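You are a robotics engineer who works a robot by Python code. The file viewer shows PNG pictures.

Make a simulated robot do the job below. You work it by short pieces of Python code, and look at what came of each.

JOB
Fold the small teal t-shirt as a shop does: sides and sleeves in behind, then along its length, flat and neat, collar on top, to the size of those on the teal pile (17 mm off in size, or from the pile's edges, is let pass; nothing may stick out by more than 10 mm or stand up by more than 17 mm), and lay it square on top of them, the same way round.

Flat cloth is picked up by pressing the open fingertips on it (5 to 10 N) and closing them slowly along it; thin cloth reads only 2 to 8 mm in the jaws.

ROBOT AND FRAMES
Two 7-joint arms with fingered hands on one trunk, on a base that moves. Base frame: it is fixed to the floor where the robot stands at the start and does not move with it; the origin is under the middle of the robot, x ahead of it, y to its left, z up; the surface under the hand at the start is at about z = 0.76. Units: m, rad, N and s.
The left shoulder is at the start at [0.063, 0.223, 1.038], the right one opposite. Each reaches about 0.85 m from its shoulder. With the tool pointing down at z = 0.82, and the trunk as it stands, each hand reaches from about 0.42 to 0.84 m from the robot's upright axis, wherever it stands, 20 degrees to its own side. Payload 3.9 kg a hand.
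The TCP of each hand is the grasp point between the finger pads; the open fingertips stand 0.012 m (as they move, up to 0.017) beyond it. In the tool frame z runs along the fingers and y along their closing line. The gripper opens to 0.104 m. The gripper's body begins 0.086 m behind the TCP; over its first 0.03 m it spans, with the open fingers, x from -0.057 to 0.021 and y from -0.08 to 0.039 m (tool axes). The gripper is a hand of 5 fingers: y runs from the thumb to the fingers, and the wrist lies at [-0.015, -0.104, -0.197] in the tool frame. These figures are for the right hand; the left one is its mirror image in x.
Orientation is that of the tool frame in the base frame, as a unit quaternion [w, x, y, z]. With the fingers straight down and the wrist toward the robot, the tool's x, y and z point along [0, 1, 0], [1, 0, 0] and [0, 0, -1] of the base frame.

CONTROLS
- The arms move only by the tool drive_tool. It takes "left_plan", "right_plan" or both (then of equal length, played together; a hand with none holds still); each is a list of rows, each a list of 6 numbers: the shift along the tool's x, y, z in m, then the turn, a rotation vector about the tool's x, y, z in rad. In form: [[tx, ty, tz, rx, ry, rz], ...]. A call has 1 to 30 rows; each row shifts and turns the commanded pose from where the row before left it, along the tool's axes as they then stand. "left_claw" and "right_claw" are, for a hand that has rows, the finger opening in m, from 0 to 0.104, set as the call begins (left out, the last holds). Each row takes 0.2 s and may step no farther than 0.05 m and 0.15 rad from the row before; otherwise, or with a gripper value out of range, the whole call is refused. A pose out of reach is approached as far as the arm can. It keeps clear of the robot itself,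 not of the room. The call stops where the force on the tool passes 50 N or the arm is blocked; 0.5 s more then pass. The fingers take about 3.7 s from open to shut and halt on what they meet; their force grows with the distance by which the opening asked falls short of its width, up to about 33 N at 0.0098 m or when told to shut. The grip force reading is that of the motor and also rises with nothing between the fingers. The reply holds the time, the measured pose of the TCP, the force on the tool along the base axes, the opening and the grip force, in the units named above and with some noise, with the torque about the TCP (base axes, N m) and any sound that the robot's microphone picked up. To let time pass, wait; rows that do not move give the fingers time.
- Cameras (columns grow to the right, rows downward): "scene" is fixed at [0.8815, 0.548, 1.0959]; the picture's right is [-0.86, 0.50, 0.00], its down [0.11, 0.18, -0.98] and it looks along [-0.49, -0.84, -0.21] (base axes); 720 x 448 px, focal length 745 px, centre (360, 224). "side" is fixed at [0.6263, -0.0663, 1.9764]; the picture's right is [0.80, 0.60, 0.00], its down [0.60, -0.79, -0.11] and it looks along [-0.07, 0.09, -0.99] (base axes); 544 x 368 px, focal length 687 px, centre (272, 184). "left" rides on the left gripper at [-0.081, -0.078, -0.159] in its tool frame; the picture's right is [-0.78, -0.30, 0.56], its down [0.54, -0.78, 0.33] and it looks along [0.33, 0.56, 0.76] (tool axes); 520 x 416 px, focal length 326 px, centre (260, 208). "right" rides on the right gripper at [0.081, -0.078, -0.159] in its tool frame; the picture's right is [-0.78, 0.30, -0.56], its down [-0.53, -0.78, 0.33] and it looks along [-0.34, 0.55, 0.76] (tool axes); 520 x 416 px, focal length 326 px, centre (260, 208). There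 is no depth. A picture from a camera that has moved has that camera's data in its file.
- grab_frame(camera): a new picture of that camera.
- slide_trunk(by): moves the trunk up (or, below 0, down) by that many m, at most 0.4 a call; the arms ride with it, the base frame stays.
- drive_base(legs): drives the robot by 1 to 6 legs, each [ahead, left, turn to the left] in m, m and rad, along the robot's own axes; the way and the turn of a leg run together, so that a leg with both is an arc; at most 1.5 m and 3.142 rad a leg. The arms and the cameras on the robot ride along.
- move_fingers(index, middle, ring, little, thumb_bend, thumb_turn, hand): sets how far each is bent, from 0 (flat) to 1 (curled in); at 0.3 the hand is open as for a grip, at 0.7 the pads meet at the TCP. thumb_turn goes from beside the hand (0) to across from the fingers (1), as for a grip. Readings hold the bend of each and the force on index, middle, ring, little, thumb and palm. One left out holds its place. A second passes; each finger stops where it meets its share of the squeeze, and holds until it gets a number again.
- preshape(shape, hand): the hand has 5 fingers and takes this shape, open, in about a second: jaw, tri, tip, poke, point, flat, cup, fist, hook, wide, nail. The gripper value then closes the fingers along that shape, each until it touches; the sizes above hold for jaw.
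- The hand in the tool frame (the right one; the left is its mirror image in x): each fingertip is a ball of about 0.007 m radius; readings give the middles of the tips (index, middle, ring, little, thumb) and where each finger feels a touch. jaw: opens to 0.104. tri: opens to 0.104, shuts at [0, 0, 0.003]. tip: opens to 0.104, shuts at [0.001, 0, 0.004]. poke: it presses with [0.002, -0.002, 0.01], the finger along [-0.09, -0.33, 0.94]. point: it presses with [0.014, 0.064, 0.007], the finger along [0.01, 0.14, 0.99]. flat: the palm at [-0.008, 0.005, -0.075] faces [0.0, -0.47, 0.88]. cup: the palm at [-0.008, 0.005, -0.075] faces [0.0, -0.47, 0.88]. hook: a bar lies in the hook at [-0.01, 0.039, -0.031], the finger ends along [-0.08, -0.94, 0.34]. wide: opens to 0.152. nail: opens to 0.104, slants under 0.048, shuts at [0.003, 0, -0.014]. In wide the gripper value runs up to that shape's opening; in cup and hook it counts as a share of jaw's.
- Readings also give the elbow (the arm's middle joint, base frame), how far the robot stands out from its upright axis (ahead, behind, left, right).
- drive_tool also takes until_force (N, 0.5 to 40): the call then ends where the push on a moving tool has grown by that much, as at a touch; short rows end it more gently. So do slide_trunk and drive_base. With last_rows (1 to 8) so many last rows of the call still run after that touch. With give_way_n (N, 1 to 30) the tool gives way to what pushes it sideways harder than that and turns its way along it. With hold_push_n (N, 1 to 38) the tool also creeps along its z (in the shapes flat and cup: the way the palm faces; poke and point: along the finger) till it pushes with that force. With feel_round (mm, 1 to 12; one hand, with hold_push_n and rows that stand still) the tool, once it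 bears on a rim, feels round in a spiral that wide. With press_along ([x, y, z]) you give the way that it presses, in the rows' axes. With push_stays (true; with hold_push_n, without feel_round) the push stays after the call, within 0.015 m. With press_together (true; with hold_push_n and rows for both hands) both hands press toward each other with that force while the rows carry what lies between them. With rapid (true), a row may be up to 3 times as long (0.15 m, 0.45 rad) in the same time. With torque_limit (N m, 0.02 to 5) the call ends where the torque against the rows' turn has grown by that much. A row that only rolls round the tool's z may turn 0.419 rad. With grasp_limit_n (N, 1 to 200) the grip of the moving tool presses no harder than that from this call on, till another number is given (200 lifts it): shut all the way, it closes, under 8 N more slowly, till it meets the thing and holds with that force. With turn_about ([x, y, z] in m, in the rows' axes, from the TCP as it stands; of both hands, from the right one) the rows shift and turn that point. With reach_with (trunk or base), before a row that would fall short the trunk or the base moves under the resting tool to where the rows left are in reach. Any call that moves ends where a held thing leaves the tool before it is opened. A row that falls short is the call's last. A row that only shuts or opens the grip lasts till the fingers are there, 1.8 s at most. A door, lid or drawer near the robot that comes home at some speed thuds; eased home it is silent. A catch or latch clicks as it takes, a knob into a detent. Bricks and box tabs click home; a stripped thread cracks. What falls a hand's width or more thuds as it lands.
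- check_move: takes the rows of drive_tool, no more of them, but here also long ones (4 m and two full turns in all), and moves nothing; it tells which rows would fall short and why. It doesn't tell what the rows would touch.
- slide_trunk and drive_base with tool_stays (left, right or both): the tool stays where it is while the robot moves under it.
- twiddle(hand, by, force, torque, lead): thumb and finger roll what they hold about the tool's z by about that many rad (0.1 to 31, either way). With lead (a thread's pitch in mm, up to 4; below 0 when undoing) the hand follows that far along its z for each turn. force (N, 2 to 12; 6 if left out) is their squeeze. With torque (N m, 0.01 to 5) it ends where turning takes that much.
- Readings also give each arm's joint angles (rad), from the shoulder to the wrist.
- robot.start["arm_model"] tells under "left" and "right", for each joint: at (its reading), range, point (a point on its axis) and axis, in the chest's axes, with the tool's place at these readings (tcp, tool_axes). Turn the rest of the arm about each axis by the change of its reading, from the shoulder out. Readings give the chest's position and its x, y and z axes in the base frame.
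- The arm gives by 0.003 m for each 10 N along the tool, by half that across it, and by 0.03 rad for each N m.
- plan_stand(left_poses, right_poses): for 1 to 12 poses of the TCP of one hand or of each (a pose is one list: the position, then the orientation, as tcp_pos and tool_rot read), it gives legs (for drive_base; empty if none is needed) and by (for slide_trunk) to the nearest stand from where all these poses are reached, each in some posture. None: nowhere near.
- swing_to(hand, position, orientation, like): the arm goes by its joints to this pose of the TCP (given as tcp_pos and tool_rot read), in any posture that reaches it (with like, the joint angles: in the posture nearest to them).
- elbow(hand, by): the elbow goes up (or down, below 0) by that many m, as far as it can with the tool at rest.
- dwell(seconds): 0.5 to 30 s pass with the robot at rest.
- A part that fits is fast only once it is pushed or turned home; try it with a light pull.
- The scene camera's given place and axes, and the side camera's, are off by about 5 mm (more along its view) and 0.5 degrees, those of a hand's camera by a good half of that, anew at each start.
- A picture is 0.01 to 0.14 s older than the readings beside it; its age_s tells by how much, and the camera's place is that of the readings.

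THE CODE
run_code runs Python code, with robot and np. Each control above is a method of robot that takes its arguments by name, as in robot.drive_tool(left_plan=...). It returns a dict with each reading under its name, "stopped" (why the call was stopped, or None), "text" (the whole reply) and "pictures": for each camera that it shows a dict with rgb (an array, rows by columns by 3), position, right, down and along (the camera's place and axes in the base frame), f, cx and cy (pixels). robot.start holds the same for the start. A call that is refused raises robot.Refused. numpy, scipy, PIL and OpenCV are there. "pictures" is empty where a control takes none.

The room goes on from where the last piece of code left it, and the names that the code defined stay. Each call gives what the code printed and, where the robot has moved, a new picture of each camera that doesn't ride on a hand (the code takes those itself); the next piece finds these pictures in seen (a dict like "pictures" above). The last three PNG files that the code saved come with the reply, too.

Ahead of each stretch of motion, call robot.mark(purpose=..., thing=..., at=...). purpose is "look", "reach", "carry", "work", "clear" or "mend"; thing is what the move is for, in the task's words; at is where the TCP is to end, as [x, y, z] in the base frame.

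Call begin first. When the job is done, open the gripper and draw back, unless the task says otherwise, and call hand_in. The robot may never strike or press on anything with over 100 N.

Request:
begin()

```text
The code runs in /workdir/runs/start0.
time: 0.0
left_tcp_pos: [0.5732, 0.1914, 0.9953]
left_tool_rot: [-0.001, 0.707, 0.707, -0.001]
left_wrist_force: [0.0, 0.0, 0.0]
left_moment: [0.0, 0.0, 0.0]
left_finger_gap: 0.1036
left_gripper_force: 0.1
left_shape: jaw
left_bend: [0.3, 0.3, 0.3, 0.3, 0.3, 0.97]
left_finger forces: [0.0, 0.1, 0.1, 0.0, 0.0, 0.0]
left_fingertips: [[-0.0058, 0.058, 0.003], [0.0109, 0.0587, 0.0037], [0.0279, 0.0604, 0.0006], [0.0432, 0.0566, -0.0191], [0.0004, -0.059, 0.0021]]
left_joint angles: [1.745, 0.721, -1.049, 1.758, 1.108, -1.7, 0.874]
left_elbow: [0.32, 0.426, 1.046]
right_tcp_pos: [0.4556, -0.2155, 1.0104]
right_tool_rot: [-0.001, 0.707, 0.707, 0.0]
right_wrist_force: [0.0, 0.0, 0.0]
right_moment: [0.0, 0.0, 0.0]
right_finger_gap: 0.1036
right_gripper_force: 0.1
right_shape: jaw
right_bend: [0.3, 0.3, 0.3, 0.3, 0.3, 0.97]
right_finger forces: [0.1, 0.0, 0.0, 0.1, 0.0, 0.1]
right_fingertips: [[0.006, 0.0579, 0.0029], [-0.0114, 0.0591, 0.0048], [-0.0279, 0.0593, 0.0006], [-0.0431, 0.0568, -0.019], [-0.0002, -0.0601, 0.0015]]
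right_joint angles: [1.998, 1.005, -1.222, 2.157, -1.745, 1.691, -2.037]
right_elbow: [0.247, -0.49, 1.091]
trunk travel left (down, up): [-0.164, 0.227]
robot x, y, heading: [-0.0006, 0.002, -0.002]
stands out: [0.65, 0.43, 0.5, 0.56]
chest position: [0.0254, -0.0003, 1.0449]
chest axes: [[0.9827, 0.0001, -0.1854], [0.0, 1.0, 0.0003], [0.1854, -0.0003, 0.9827]]
at 0 s; pictures: scene, side
```

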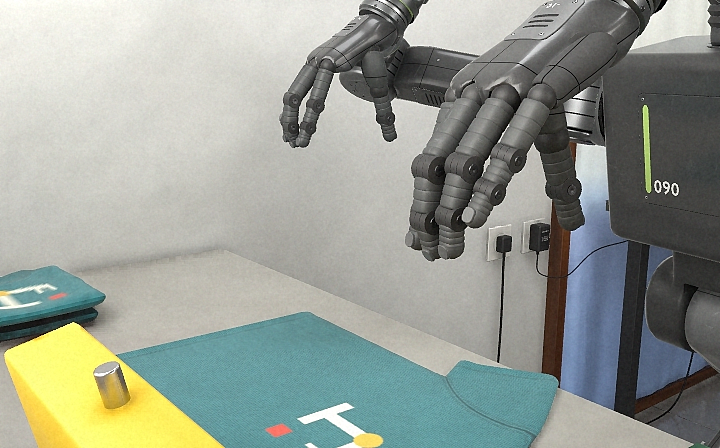

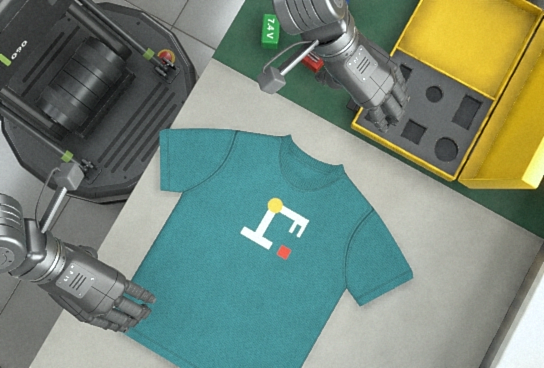

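```python
from PIL import Image
import numpy as np, json
print(robot.start.keys())
def save(p,name,s=2):
    im=Image.fromarray(p['rgb']); im=im.resize((im.width*s,im.height*s),Image.LANCZOS); im.save(name)
P={}
for c in ['scene','side','left','right']:
    r=robot.grab_frame(camera=c)
    P[c]=r['pictures'][c] if 'pictures' in r else r
    print(c,{k:v for k,v in P[c].items() if k!='rgb'})
save(P['side'],'side.png');save(P['left'],'left.png');save(P['right'],'right.png')
print(robot.start['arm_model'])
```

```text
dict_keys(['stopped', 'text', 'time', 'left_tcp_pos', 'left_tool_rot', 'left_wrist_force', 'left_moment', 'left_finger_gap', 'left_gripper_force', 'left_shape', 'left_bend', 'left_finger forces', 'left_fingertips', 'left_joint angles', 'left_elbow', 'right_tcp_pos', 'right_tool_rot', 'right_wrist_force', 'right_moment', 'right_finger_gap', 'right_gripper_force', 'right_shape', 'right_bend', 'right_finger forces', 'right_fingertips', 'right_joint angles', 'right_elbow', 'trunk travel left (down, up)', 'robot x, y, heading', 'stands out', 'chest position', 'chest axes', 'pictures', 'arm_model'])
scene {'position': array([0.8815, 0.548 , 1.0959]), 'right': array([-0.8641,  0.5033,  0.    ]), 'down': array([ 0.1058,  0.1817, -0.9777]), 'along': array([-0.492 , -0.8448, -0.2102]), 'f': 745.2, 'cx': 360.0, 'cy': 224.0, 'age_s': 0.067}
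side {'position': array([ 0.6263, -0.0663,  1.9764]), 'right': array([0.7965, 0.6047, 0.    ]), 'down': array([ 0.6008, -0.7913, -0.1133]), 'along': array([-0.0685,  0.0903, -0.9936]), 'f': 686.7, 'cx': 272.0, 'cy': 184.0, 'age_s': 0.055}
left {'position': array([0.4956, 0.1101, 1.1535]), 'right': array([-0.2955, -0.7764, -0.5568]), 'down': array([-0.7774,  0.5341, -0.3323]), 'along': array([ 0.5553,  0.3346, -0.7614]), 'f': 325.5, 'cx': 260.0, 'cy': 208.0, 'age_s': 0.014}
right {'position': array([ 0.3786, -0.1353,  1.1693]), 'right': array([ 0.2974, -0.7764,  0.5557]), 'down': array([-0.7771, -0.535 , -0.3316]), 'along': array([ 0.5547, -0.3332, -0.7624]), 'f': 325.5, 'cx': 260.0, 'cy': 208.0, 'age_s': 0.043}
{'left': {'at': [1.74498, 0.72169, -1.04824, 1.75685, 1.10881, -1.7003, 0.87528], 'range': [[-1.15192, 2.96706], [-0.40143, 2.56563], [-2.56563, 2.56563], [0.03491, 2.51327], [-2.86234, 2.86234], [-2.00713, 2.00713], [-3.00197, 3.00197]], 'point': [[0.0377, 0.1538, 0.0003], [0.0377, 0.2233, 0.0003], [0.1104, 0.2883, 0.0132], [0.2894, 0.4267, 0.0552], [0.3377, 0.3636, 0.1139], [0.4058, 0.2071, 0.2285], [0.4465, 0.207, 0.1915]], 'axis': [[-0.0001, -1.0, 0.0003], [-0.1753, 0.0003, 0.9845], [-0.7391, -0.6606, -0.1314], [0.4765, -0.3749, -0.7952], [-0.3311, 0.7614, -0.5574], [-0.5167, -0.6406, -0.5681], [-0.7402, 0.0007, 0.6724]], 'slides': [False, False, False, False, False, False, False], 'tcp': [0.5452, 0.1919, 0.0542], 'tool_axes': [[0.0007, 1.0, -0.0002], [0.9825, -0.0007, 0.1865], [0.1865, -0.0003, -0.9825]]}, 'right': {'at': [1.99858, 1.00566, -1.22103, 2.15653, -1.74481, 1.69105, -2.03767], 'range': [[-1.15192, 2.96706], [-0.40143, 2.56563], [-2.56563, 2.56563], [0.03491, 2.51327], [-2.86234, 2.86234], [-2.00713, 2.00713], [-3.00197, 3.00197]], 'point': [[0.0377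, -0.1533, 0.0004], [0.0377, -0.2228, 0.0004], [0.0856, -0.3058, 0.0223], [0.2087, -0.4894, 0.0864], [0.2439, -0.4121, 0.137], [0.2876, -0.2299, 0.2217], [0.3283, -0.2299, 0.1846]], 'axis': [[-0.0001, -1.0, 0.0003], [0.4167, -0.0003, -0.909], [0.4867, -0.8445, 0.2234], [-0.6546, -0.1833, 0.7334], [0.2129, 0.8862, 0.4115], [-0.6011, 0.4508, -0.6599], [0.7392, -0.0003, -0.6735]], 'slides': [False, False, False, False, False, False, False], 'tcp': [0.4268, -0.2149, 0.0472], 'tool_axes': [[0.0008, 1.0, 0.0005], [0.9827, -0.0009, 0.1851], [0.1851, 0.0003, -0.9827]]}}
at 0 s; pictures: side.png, left.png, right.png
```

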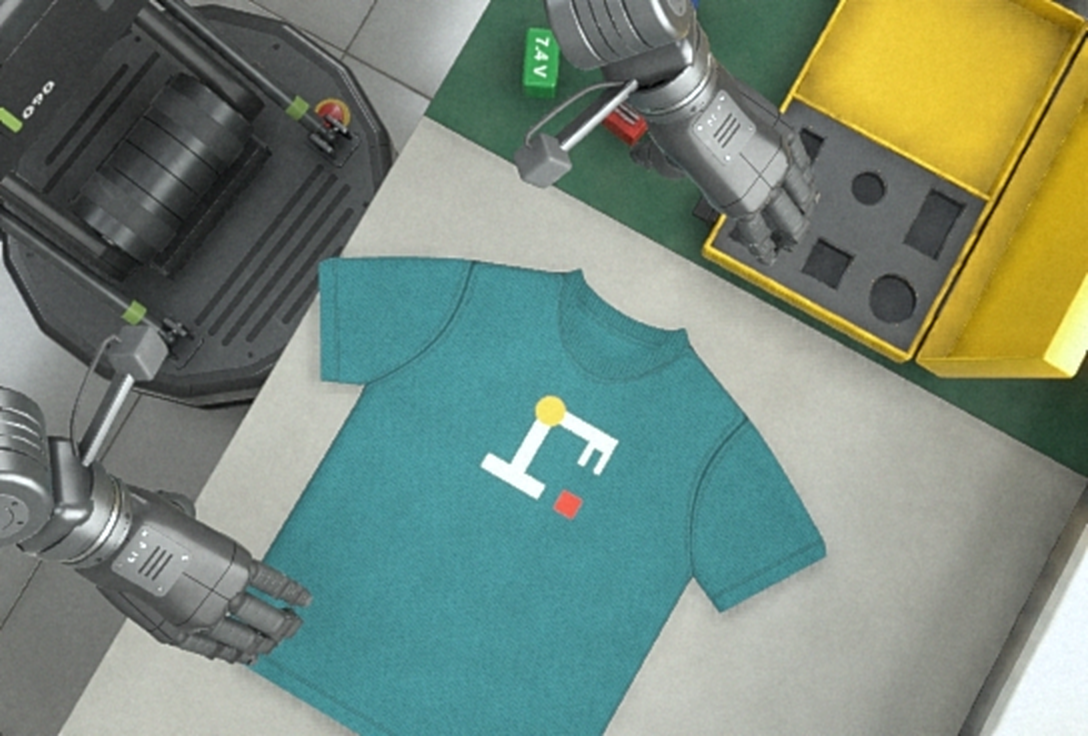

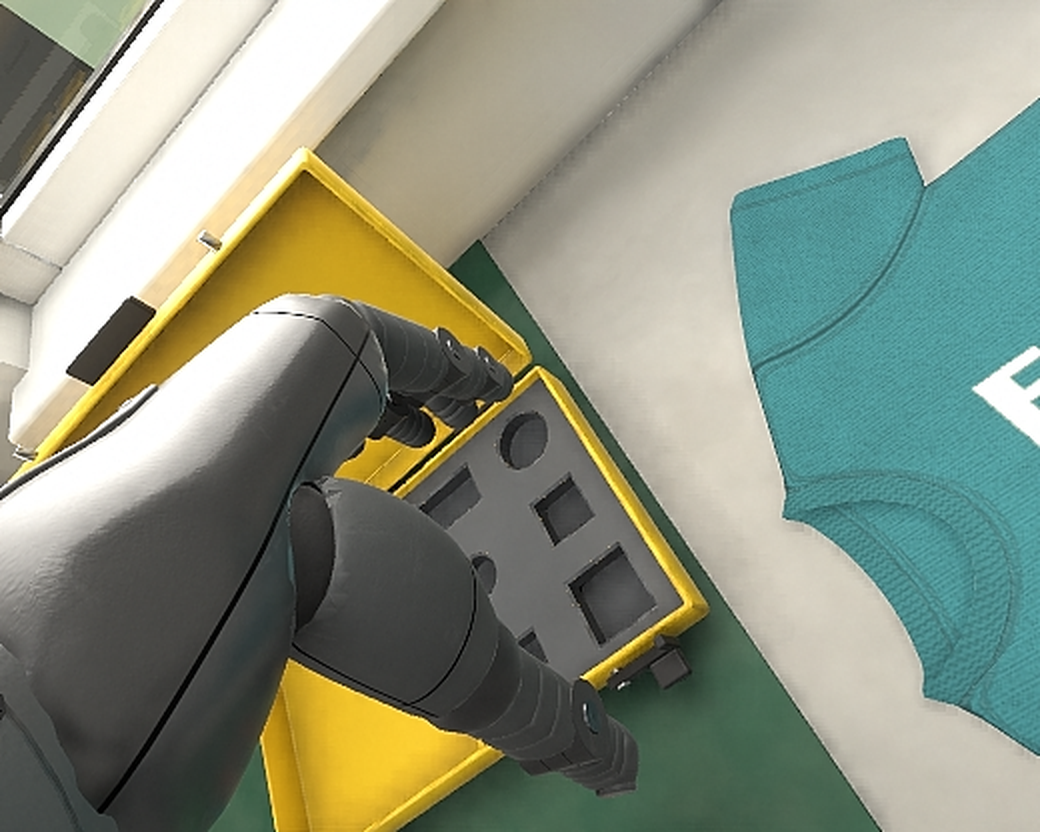

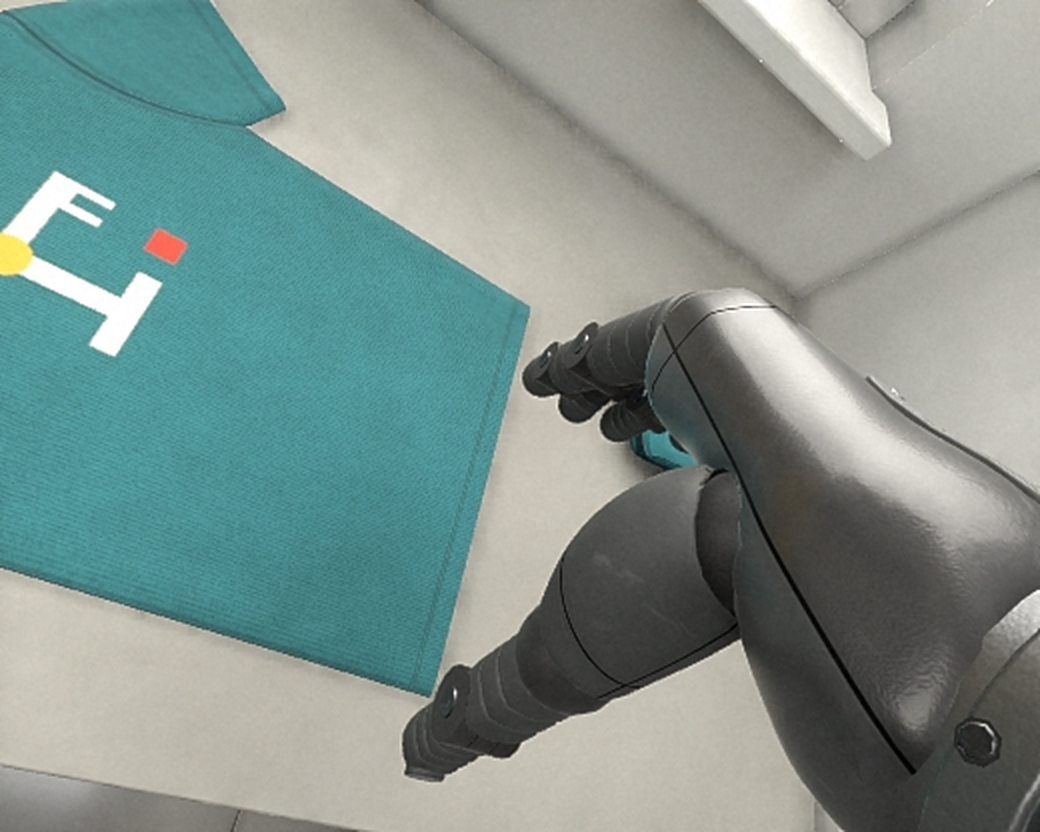

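```python
import cv2
from scipy.spatial.transform import Rotation as Rot
def proj(p,X):
    X=np.asarray(X,float); d=X-p['position']
    z=d@p['along']; return np.stack([p['cx']+p['f']*(d@p['right'])/z, p['cy']+p['f']*(d@p['down'])/z],-1)
def ray(p,u,v):
    d=p['along']+p['right']*(u-p['cx'])/p['f']+p['down']*(v-p['cy'])/p['f']; return d
def back(p,u,v,z=0.76):
    d=ray(p,u,v); t=(z-p['position'][2])/d[2]; return p['position']+t*d
def ortho(p,z=0.76,xr=(0.2,1.1),yr=(-0.8,0.4),res=0.001,grid=0.05):
    # image: up = +x, left = +y
    xs=np.arange(xr[1],xr[0],-res); ys=np.arange(yr[1],yr[0],-res)
    Y,X=np.meshgrid(ys,xs); Pw=np.stack([X,Y,np.full_like(X,z)],-1)
    uv=proj(p,Pw).astype(np.float32)
    dz=(Pw-p['position'])@p['along']; uv[dz<=0.01]=-10
    im=cv2.remap(np.ascontiguousarray(p['rgb']),uv[...,0],uv[...,1],cv2.INTER_CUBIC)
    if grid:
        ov=im.copy()
        for gx in np.arange(np.ceil(xr[0]/grid)*grid,xr[1],grid):
            r=int(round((xr[1]-gx)/res)); cv2.line(ov,(0,r),(im.shape[1],r),(255,0,0),1)
        for gy in np.arange(np.ceil(yr[0]/grid)*grid,yr[1],grid):
            c=int(round((yr[1]-gy)/res)); cv2.line(ov,(c,0),(c,im.shape[0]),(255,0,0),1)
        im=cv2.addWeighted(ov,0.3,im,0.7,0)
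        for gx in np.arange(np.ceil(xr[0]/grid)*grid,xr[1],grid):
            r=int(round((xr[1]-gx)/res)); cv2.putText(im,'%.2f'%gx,(0,r),cv2.FONT_HERSHEY_SIMPLEX,0.4,(255,255,0),1)
        for gy in np.arange(np.ceil(yr[0]/grid)*grid,yr[1],grid):
            c=int(round((yr[1]-gy)/res)); cv2.putText(im,'%.2f'%gy,(c-15,12),cv2.FONT_HERSHEY_SIMPLEX,0.4,(255,255,0),1)
    return im
def sv(im,n): Image.fromarray(im).save(n)
sv(ortho(P['side']),'o1.png'); sv(ortho(P['right']),'o2.png')
im=Image.fromarray(P['scene']['rgb']).crop((0,230,360,448)).resize((1440,872),Image.LANCZOS); im.save('sc.png')
```

```text
at 0 s; pictures: o1.png, o2.png, sc.png
```

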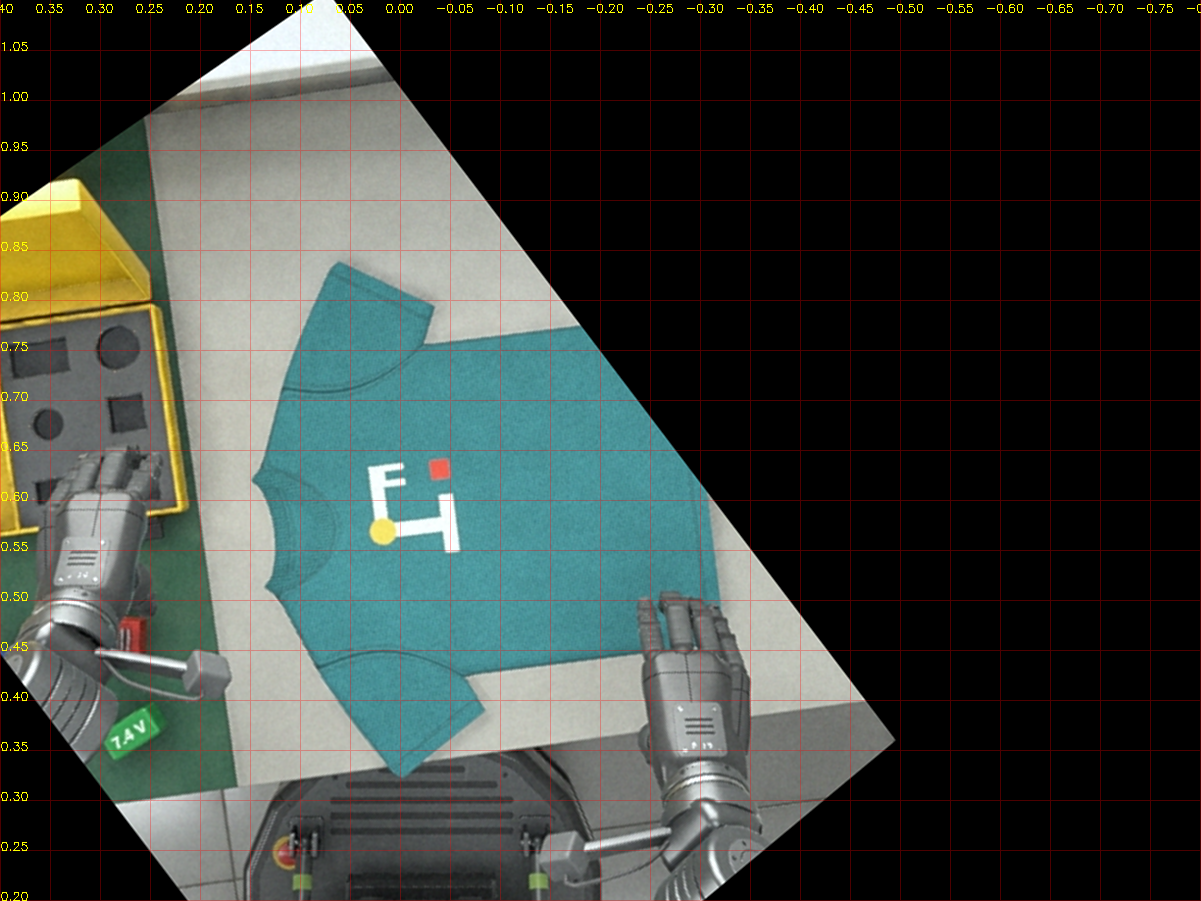

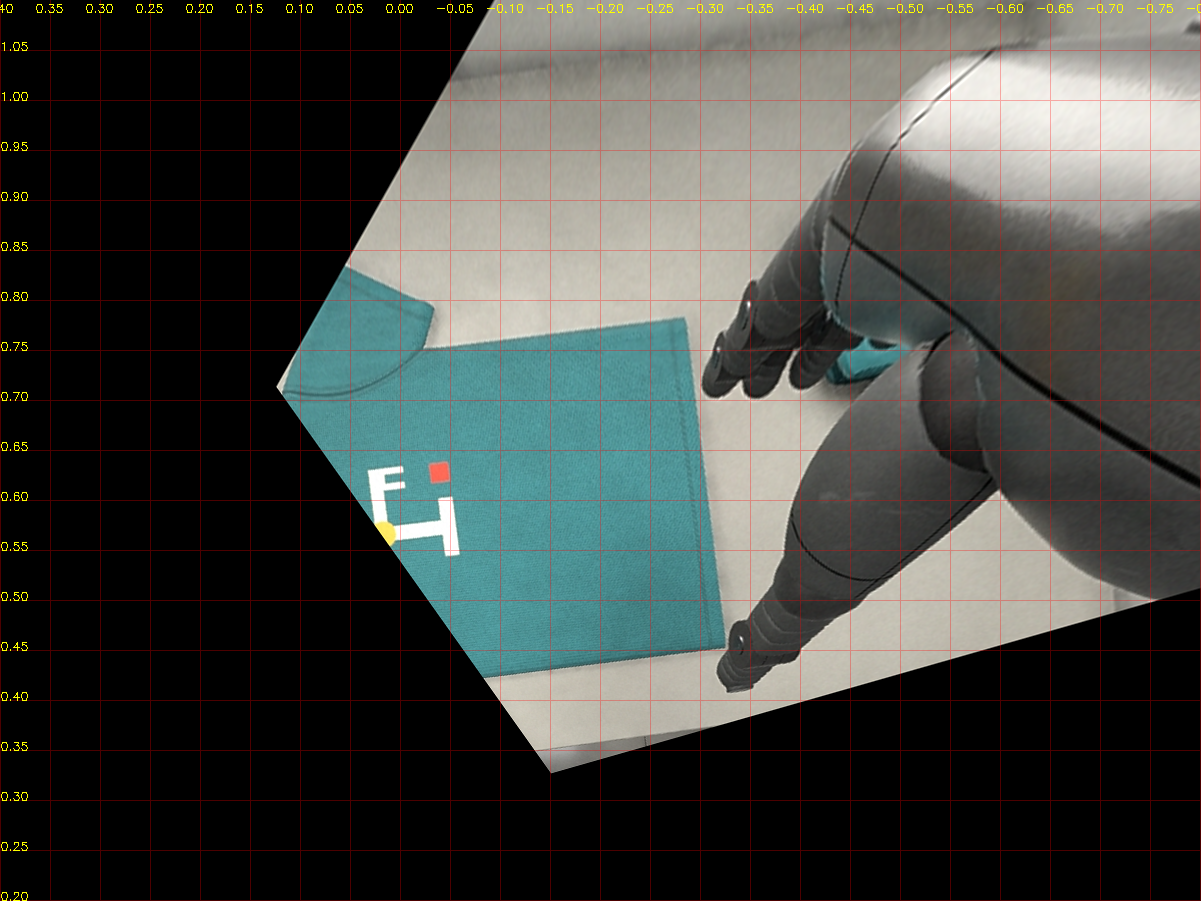

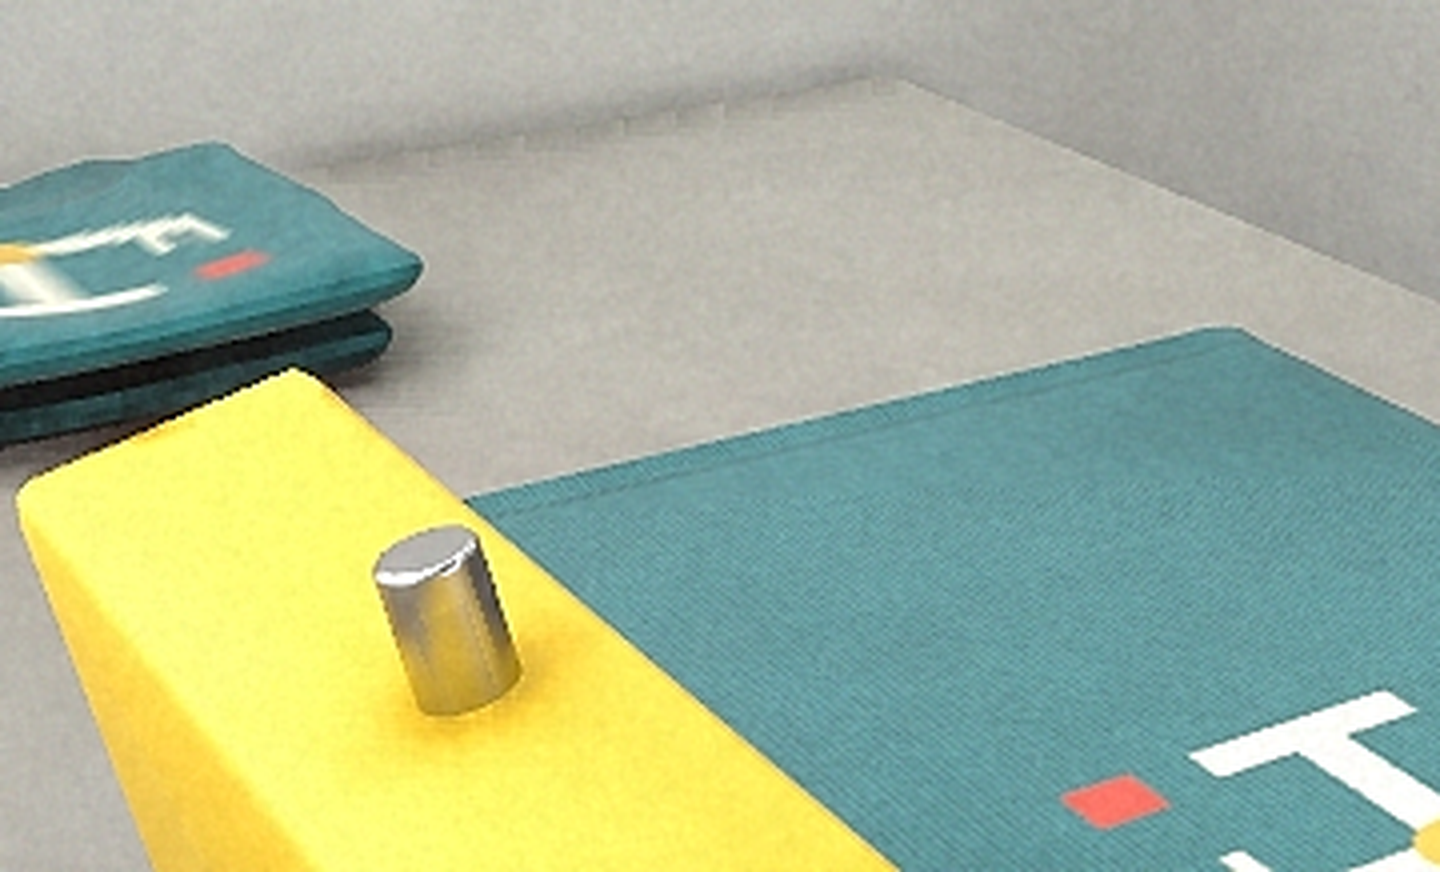

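```python
def avg(cam,n=8):
    ps=[robot.grab_frame(camera=cam) for _ in range(n)]
    ps=[(r['pictures'][cam] if 'pictures' in r else r) for r in ps]
    p=dict(ps[-1]); p['rgb']=np.clip(np.mean([q['rgb'].astype(float) for q in ps],0)+0.5,0,255).astype(np.uint8); return p
P0={c:avg(c) for c in ['scene','side','left','right']}
sv(ortho(P0['scene'],z=0.805,xr=(0.55,1.0),yr=(-0.8,-0.3),res=0.0005),'o1.png')
sv(ortho(P0['scene'],z=0.76,xr=(0.25,1.0),yr=(-1.0,0.2),res=0.001),'o2.png')
im=Image.fromarray(P0['scene']['rgb']).crop((0,250,130,350)).resize((1300,1000),Image.BICUBIC); im.save('sc.png')
def tri(obs):
    A=np.zeros((3,3));b=np.zeros(3)
    for p,u,v in obs:
        d=ray(p,u,v);d/=np.linalg.norm(d);M=np.eye(3)-np.outer(d,d);A+=M;b+=M@p['position']
    X=np.linalg.solve(A,b); return X,[np.round(proj(p,X)-[u,v],1) for p,u,v in obs]
def redc(p,box):
    x0,y0,x1,y1=box; a=p['rgb'][y0:y1,x0:x1].astype(int); m=(a[...,0]>170)&(a[...,1]<140)&(a[...,2]<140)
    ys,xs=np.nonzero(m); return xs.mean()+x0+0.5,ys.mean()+y0+0.5
o=[(P0['side'],*redc(P0['side'],(260,230,310,270))),(P0['right'],*redc(P0['right'],(60,100,110,150))),(P0['scene'],*redc(P0['scene'],(255,415,300,445)))]
print(tri(o)); print(tri(o[:2])); print(tri(o[1:])); print(tri([o[0],o[2]]))
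```

```text
(array([ 0.62886988, -0.03946209,  0.76206606]), [array([-1.8, -1.3]), array([ 0.6, -1.6]), array([-2.2,  1.6])])
(array([ 0.63264064, -0.03845012,  0.75204353]), [array([ 0.1, -0.4]), array([0.5, 0.2])])
(array([ 0.62615145, -0.04033516,  0.76253449]), [array([ 0.1, -0. ]), array([0.1, 0. ])])
(array([ 0.63021792, -0.03822432,  0.7644121 ]), [array([-0.8, -1.4]), array([-3.1,  0.2])])
at 0 s; pictures: o1.png, o2.png, sc.png
```

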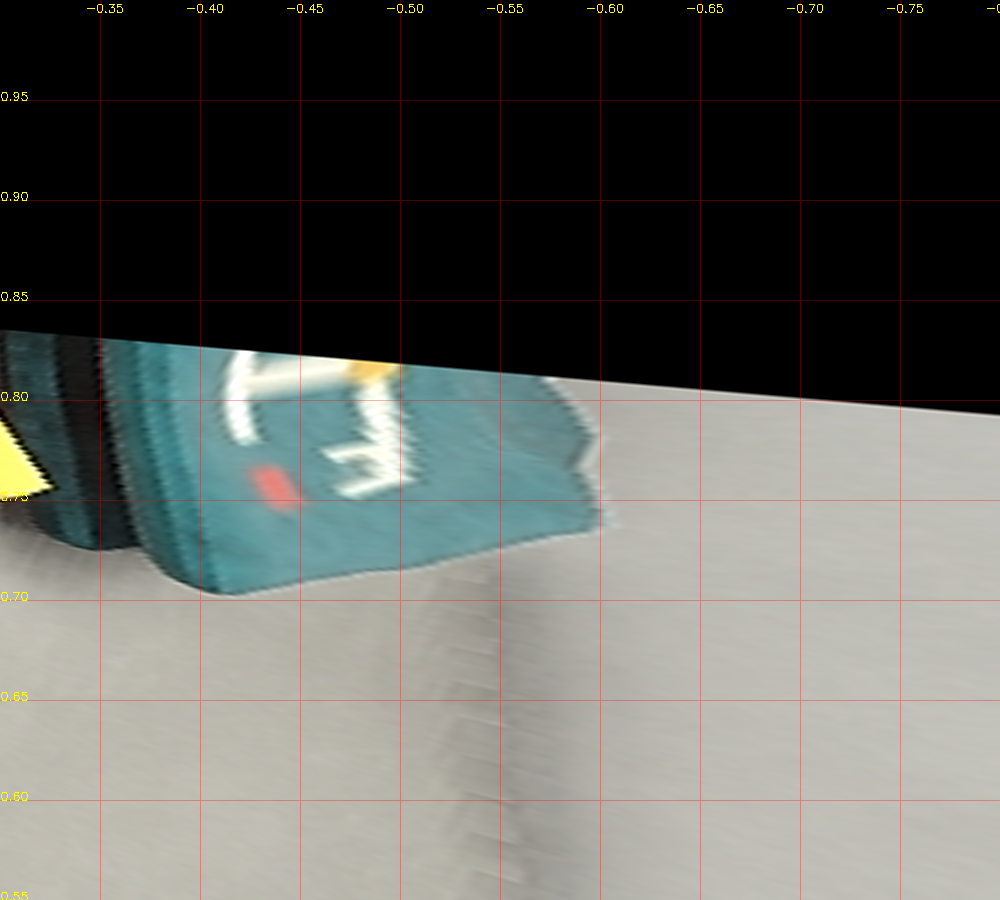

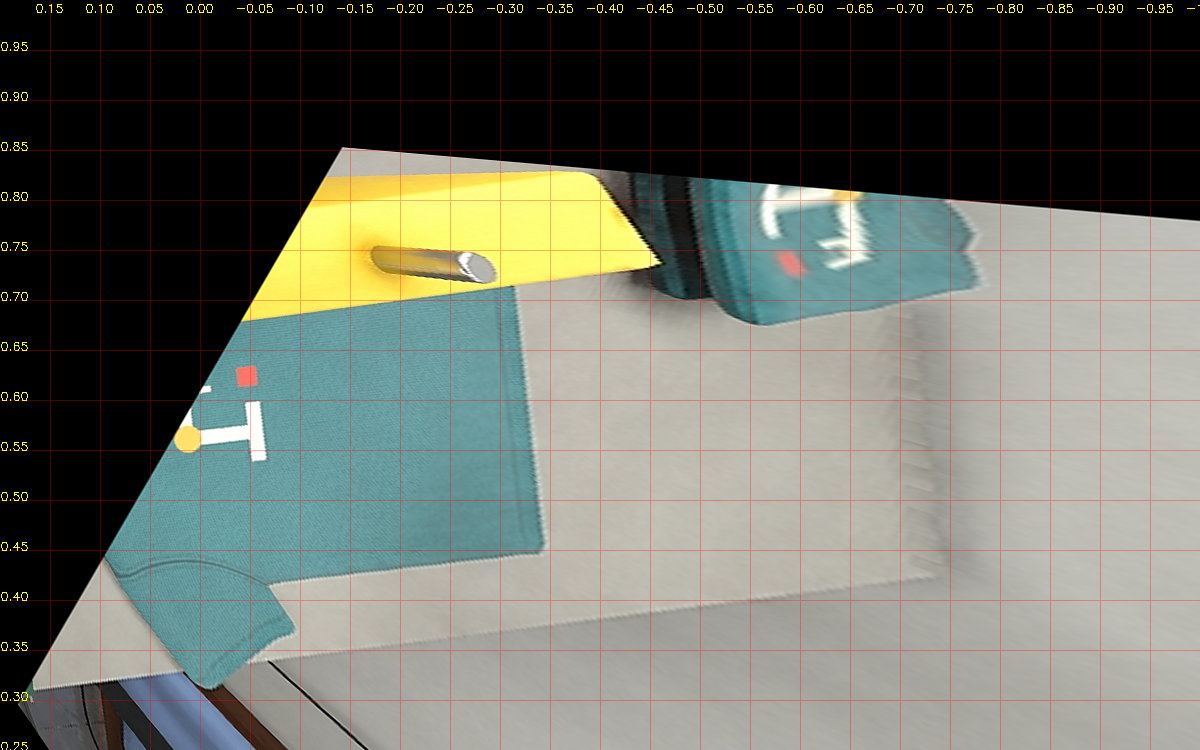

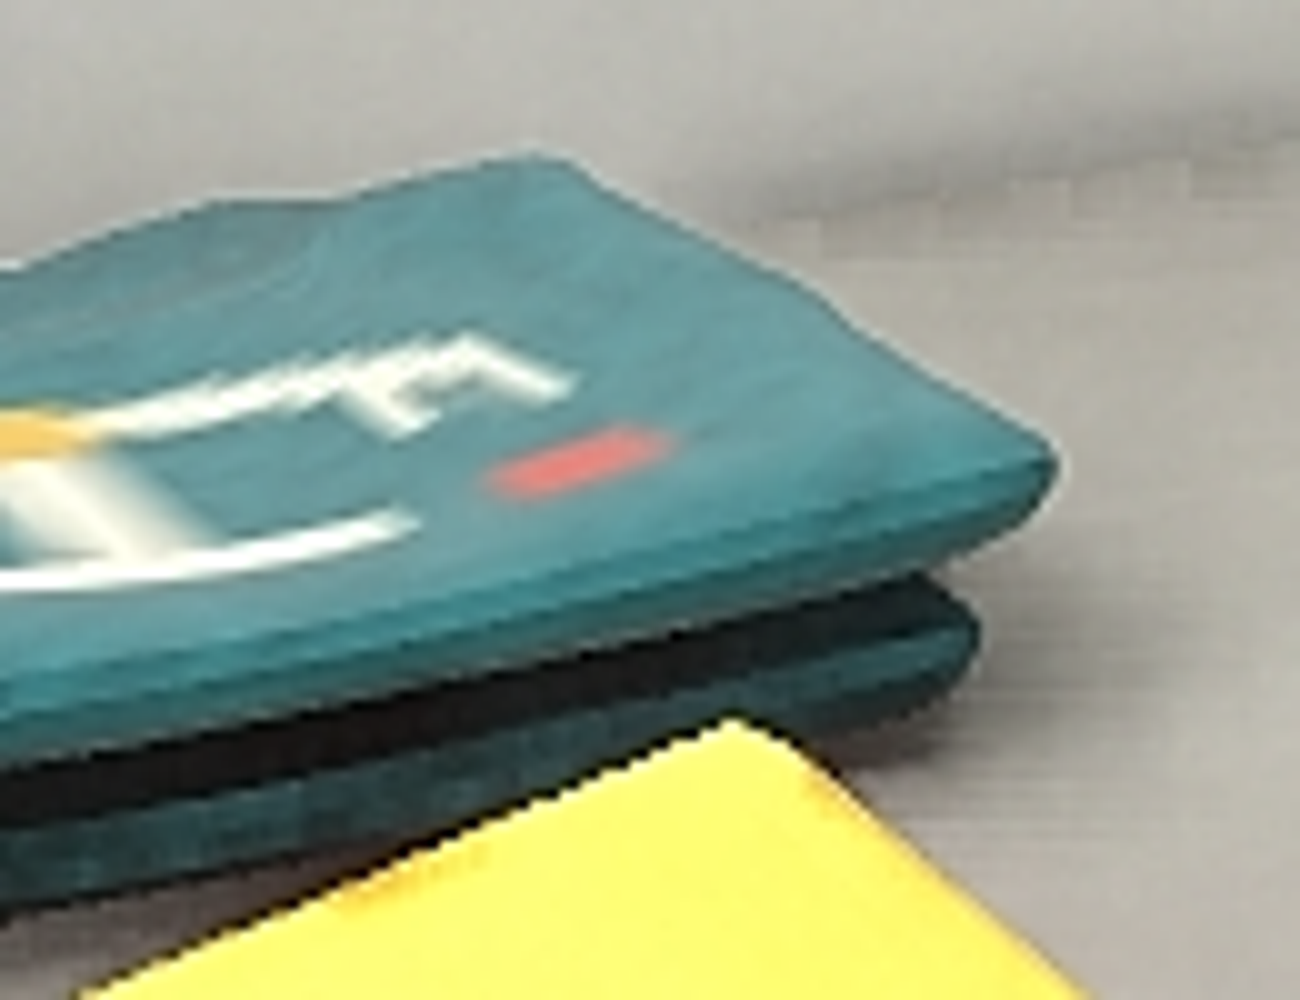

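```python
from scipy.spatial.transform import Slerp
from scipy.interpolate import CubicSpline, PchipInterpolator
R0=np.array([[0,1,0],[1,0,0],[0,0,-1.]]).T
def ori(yaw=0,tilt=0,roll=0):
    # yaw about z (deg); tilt>0: fingers point forward (along the hand's heading); roll>0: fingers point to the left
    return Rot.from_euler('z',yaw,degrees=True)*Rot.from_euler('y',-tilt,degrees=True)*Rot.from_euler('x',roll,degrees=True)*Rot.from_matrix(R0)
def q2R(q): return Rot.from_quat([q[1],q[2],q[3],q[0]])
def R2q(R): x,y,z,w=R.as_quat(); return [w,x,y,z]
S=dict(robot.start)
def pose(h): return np.array(S[h+'_tcp_pos'],float),q2R(S[h+'_tool_rot'])
def rows_from(p0,R0_,poses):
    rows=[];p,R=p0,R0_
    for pn,Rn in poses:
        rows.append(list(map(float,R.inv().apply(pn-p)))+list(map(float,(R.inv()*Rn).as_rotvec())));p,R=np.array(pn),Rn
    return rows
def path(p0,Ra,wps,n,ease=True,knots=None):
    ps=np.array([p0]+[w[0] for w in wps],float); Rs=Rot.concatenate([Ra]+[w[1] for w in wps])
    if knots is None:
        d=np.maximum(np.linalg.norm(np.diff(ps,axis=0),axis=1),[ (Rs[i].inv()*Rs[i+1]).magnitude()/3 for i in range(len(ps)-1)])+1e-6
        knots=np.r_[0,np.cumsum(d)]/d.sum()
    f=PchipInterpolator(knots,ps) ; sl=Slerp(knots,Rs)
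    w=np.ones(n)
    if ease and n>=5: w[0]=w[-1]=0.45; w[1]=w[-2]=0.85
    s=np.clip(np.cumsum(w)/w.sum(),0,1)
    return [(f(x),sl(x)) for x in s]
def okrows(rows): 
    a=np.array(rows); return np.linalg.norm(a[:,:3],axis=1).max()<=0.0495 and np.linalg.norm(a[:,3:],axis=1).max()<=0.148
def plan(L=None,R=None,n=None,speed=0.04,knots=None,ease=True,start=None):
    start=start or {}
    for k in ([n] if n else range(1,31)):
        out={}
        for h,w in (('left',L),('right',R)):
            if w is not None:
                p0,Ra=start.get(h) or pose(h); out[h+'_plan']=rows_from(p0,Ra,path(p0,Ra,w,k,ease,knots))
        if n or all(okrows(r) and np.linalg.norm(np.array(r)[:,:3],axis=1).max()<=speed for r in out.values()): return out
    raise Exception('too long')
def show(r,extra=()):
    for k in ['stopped','time']: print(k,r.get(k),end='; ')
    print()
    for h in ['left','right']:
        if h+'_tcp_pos' in r:
            Rr=q2R(r[h+'_tool_rot'])*Rot.from_matrix(R0).inv(); e=Rr.as_euler('ZYX',degrees=True)
            print(h,r[h+'_tcp_pos'],'ypr',np.round([e[0],-e[1],e[2]],1),'F',r[h+'_wrist_force'],'gap',r[h+'_finger_gap'],'grip',r[h+'_gripper_force'],'ff',r[h+'_finger forces'],'elb',r[h+'_elbow'])
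    for k in extra: print(k,r.get(k))
def upd(r,quiet=False):
    S.update({k:v for k,v in r.items() if k!='pictures'})
    if not quiet: show(r)
    return r
def go(pl,quiet=False,**kw): return upd(robot.drive_tool(**pl,**kw),quiet)
def chk(pl): r=robot.check_move(**pl); print(r['text'] if isinstance(r,dict) else r); return r
pl=plan(L=[([0.63,0.13,0.95],ori(4))],R=[([0.60,-0.34,1.0],ori(-55))])
print(len(pl['left_plan'])); chk(pl)
def campose(h,p,R):
    m=1 if h=='right' else -1; Rm=R.as_matrix()
    ref=P0[h]; p0,Rr=np.array(robot.start[h+'_tcp_pos']),q2R(robot.start[h+'_tool_rot'])
    T=R*Rr.inv()
    return dict(position=np.array(p)+T.apply(ref['position']-p0),right=T.apply(ref['right']),down=T.apply(ref['down']),along=T.apply(ref['along']),f=ref['f'],cx=ref['cx'],cy=ref['cy'])
pile0=np.array([[0.70,-0.42,0.8],[0.73,-0.64,0.8],[0.92,-0.61,0.8],[0.89,-0.39,0.8]])
for p,R in [([0.60,-0.34,1.0],ori(-55)),([0.62,-0.40,1.0],ori(-55)),([0.65,-0.42,1.0],ori(-55)),([0.65,-0.42,1.0],ori(-55,10)),([0.66,-0.45,1.0],ori(-45)),([0.64,-0.40,1.0],ori(-65))]:
    print(p,np.round(proj(campose('right',p,R),pile0)).tolist())
```

```text
8
every row is in reach
left fingertips at the last pose, as now bent (base frame): [[0.687, 0.128, 0.948], [0.687, 0.145, 0.947], [0.687, 0.162, 0.951], [0.683, 0.177, 0.97], [0.57, 0.126, 0.949]]
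right fingertips at the last pose, as now bent (base frame): [[0.637, -0.384, 0.998], [0.624, -0.394, 0.997], [0.61, -0.404, 1.001], [0.596, -0.411, 1.02], [0.565, -0.291, 0.999]]
[0.6, -0.34, 1.0] [[173.0, 198.0], [279.0, 141.0], [212.0, 43.0], [80.0, 65.0]]
[0.62, -0.4, 1.0] [[135.0, 231.0], [260.0, 160.0], [187.0, 54.0], [29.0, 84.0]]
[0.65, -0.42, 1.0] [[130.0, 263.0], [260.0, 181.0], [185.0, 72.0], [20.0, 110.0]]
[0.65, -0.42, 1.0] [[111.0, 294.0], [239.0, 208.0], [162.0, 108.0], [-6.0, 142.0]]
[0.66, -0.45, 1.0] [[111.0, 277.0], [264.0, 211.0], [205.0, 96.0], [33.0, 112.0]]
[0.64, -0.4, 1.0] [[133.0, 249.0], [245.0, 151.0], [153.0, 48.0], [-10.0, 110.0]]
at 0 s; pictures: scene, side
```

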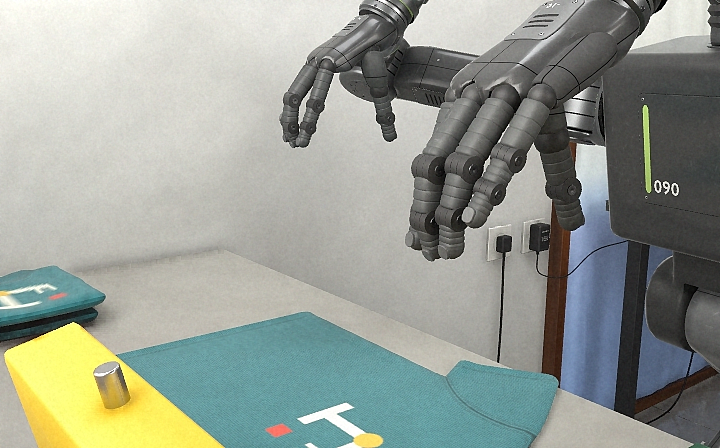

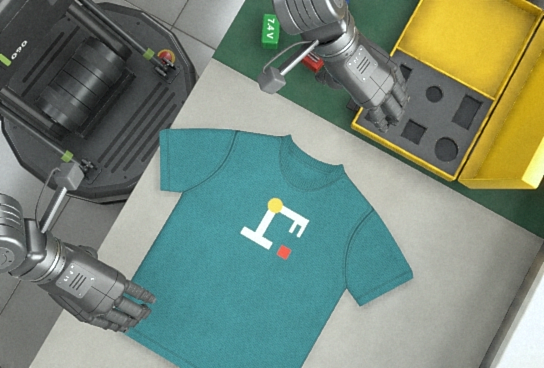

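```python
pl=plan(L=[([0.64,0.125,0.93],ori(5))],R=[([0.65,-0.40,1.0],ori(-55))])
r=robot.check_move(**pl); print(r['text'][:100])
robot.mark(purpose='look',thing='teal pile',at=[0.65,-0.40,1.0])
r=go(pl,left_claw=0.05,right_claw=0.05)
P1={c:avg(c) for c in ['scene','side','left','right']}
save(P1['right'],'right.png'); save(P1['left'],'left.png')
sv(ortho(P1['right'],z=0.80,xr=(0.6,1.05),yr=(-0.8,-0.25),res=0.0005),'o1.png')
```

```text
every row is in reach
left fingertips at the last pose, as now bent (base frame): [[0.698, 0.124, 0.
stopped None; time 3.0; 
left [0.6396, 0.1246, 0.931] ypr [4.9 0.1 0.1] F [-0.1, -0.1, 0.2] gap 0.0497 grip 0.1 ff [0.0, 0.1, 0.0, 0.0, 0.0, 0.0] elb [0.361, 0.358, 1.022]
right [0.6484, -0.4002, 1.0011] ypr [-55.1  -0.    0. ] F [0.3, -0.1, 0.3] gap 0.05 grip 0.1 ff [0.0, 0.1, 0.1, 0.1, 0.1, 0.0] elb [0.31, -0.431, 1.097]
at 3 s; pictures: scene, side, right.png, left.png, o1.png
```

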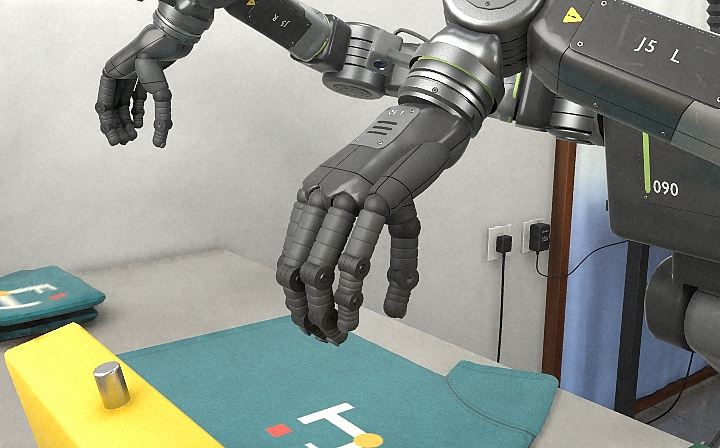

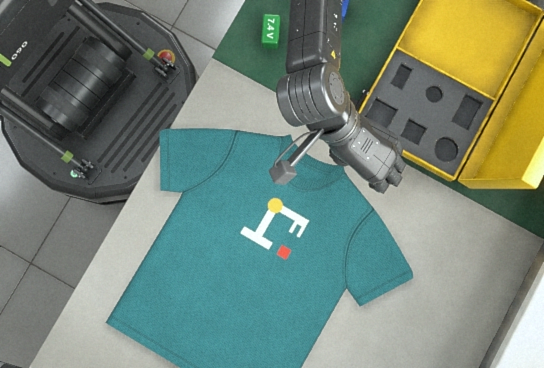

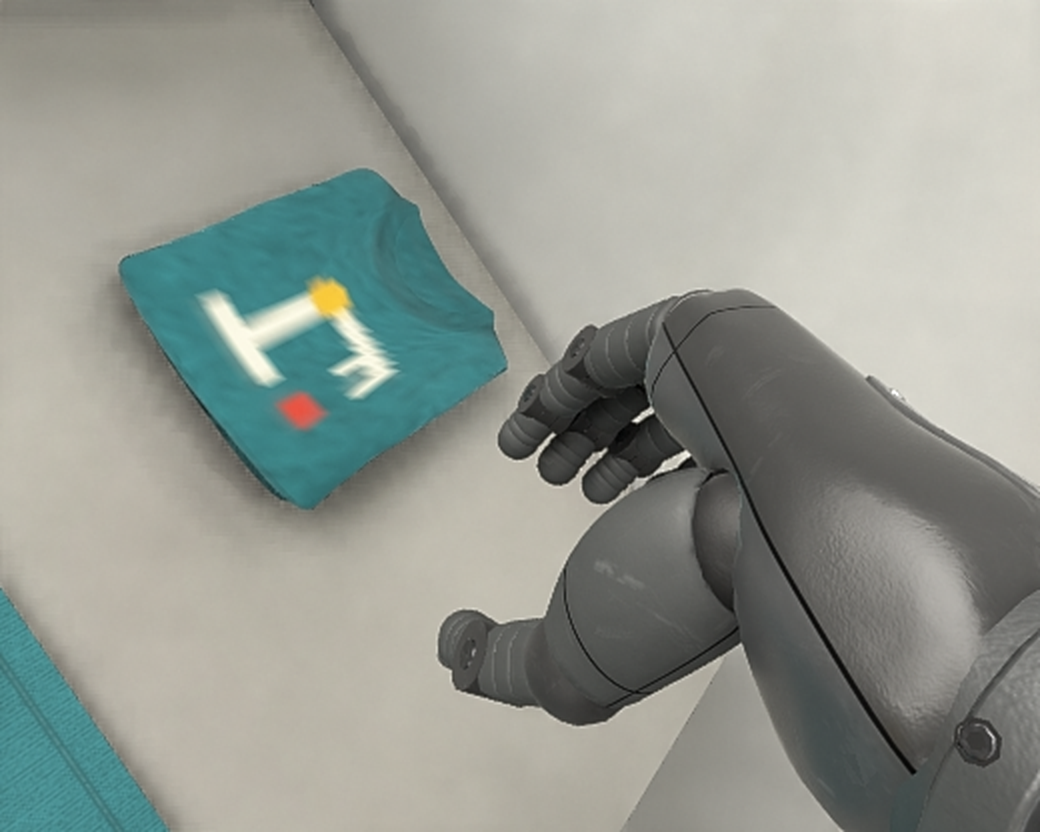

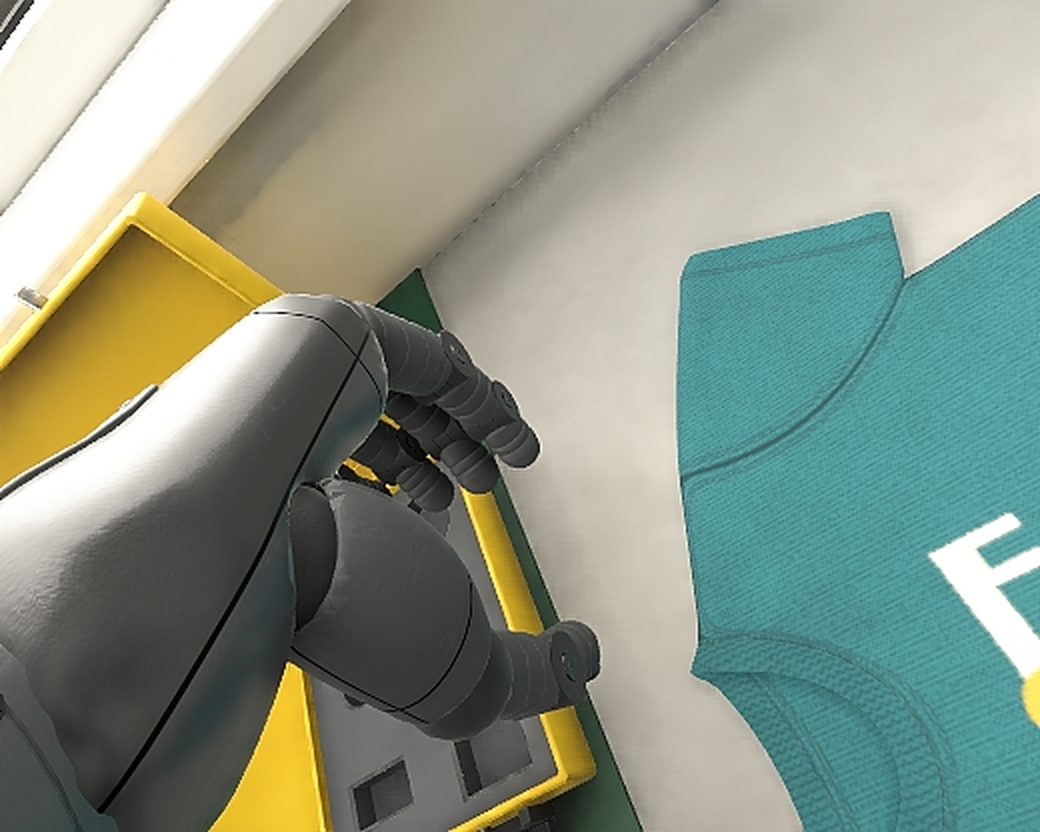

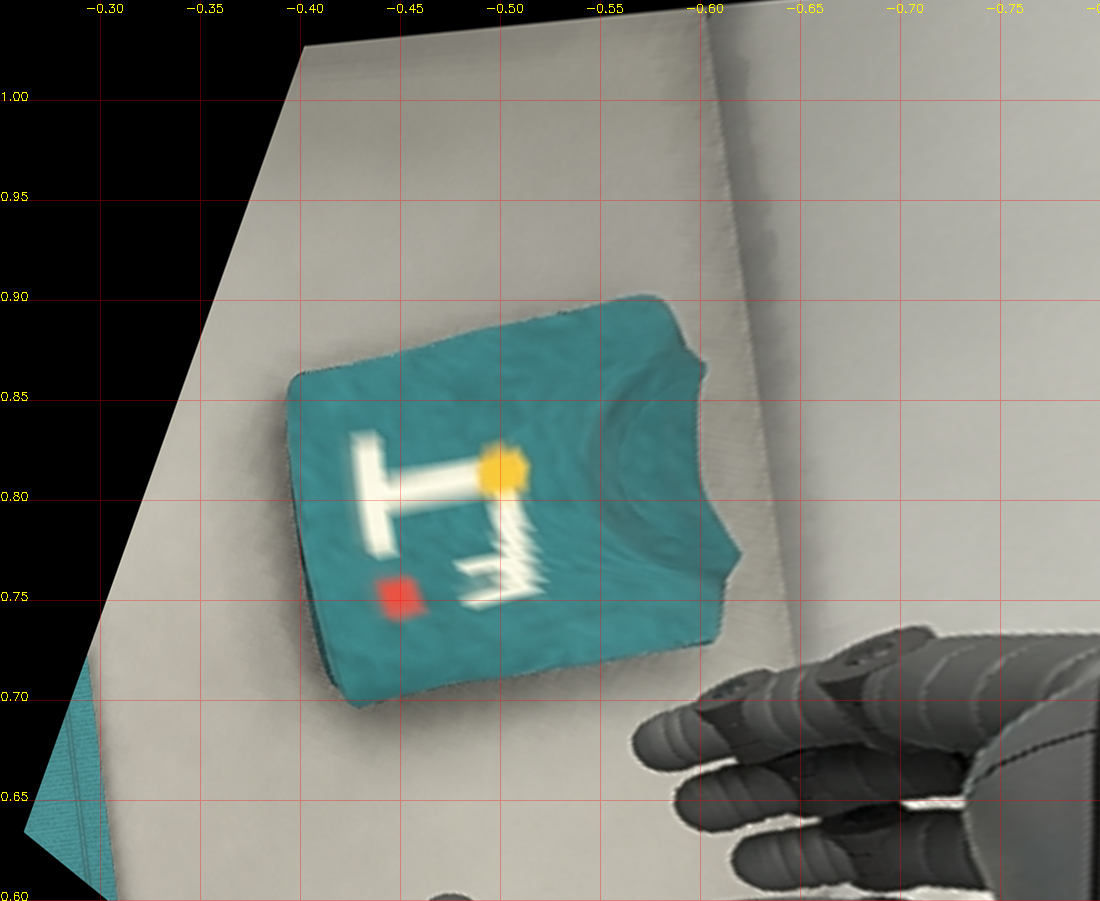

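```python
o=[(P1['right'],*redc(P1['right'],(130,190,175,225))),(P1['scene'],*redc(P1['scene'],(40,285,75,310)))]
print(o[0][1:],o[1][1:],tri(o))
for nm,a,b in [('near collar corner',(507/2,368/2),(54.5,265.3)),('near fold corner',(308/2,508/2),(105.5,296)),('collar tip',(493/2,313/2),(22,270.3)),('F corner',(398/2,372/2),(47,283.5)),('base end',(274/2,384/2),(41,302))]:
    print(nm,tri([(P1['right'],*a),(P1['scene'],*b)]))
# lower shirt corner from first right picture
im=Image.fromarray(P0['right']['rgb']).crop((300,200,370,250)).resize((1120,800),Image.BICUBIC); im.save('a.png')
im=Image.fromarray(P1['right']['rgb']).crop((40,70,280,270)).resize((1200,1000),Image.BICUBIC); im.save('b.png')
sv(ortho(P1['side'],z=0.762,xr=(0.28,0.88),yr=(-0.4,0.25),res=0.0006),'o1.png')
```

```text
(np.float64(150.665), np.float64(205.12)) (np.float64(57.41489361702128), np.float64(296.3723404255319)) (array([ 0.75281455, -0.45065557,  0.79972236]), [array([-0.3, -1.8]), array([1.6, 0.3])])
near collar corner (array([ 0.73172441, -0.6074373 ,  0.8011352 ]), [array([-0.3, -2.4]), array([2.5, 0.5])])
near fold corner (array([ 0.6981784 , -0.42827053,  0.79799995]), [array([-0.1, -0.8]), array([0.7, 0. ])])
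collar tip (array([ 0.7755502 , -0.62635728,  0.7949275 ]), [array([-0.1, -1.8]), array([1.9, 0.6])])
F corner (array([ 0.75543357, -0.52272837,  0.79872847]), [array([-0.2, -1.7]), array([1.6, 0.4])])
base end (array([ 0.77363139, -0.44424175,  0.7971934 ]), [array([-0.2, -1.9]), array([1.8, 0.4])])
at 3 s; pictures: a.png, b.png, o1.png
```

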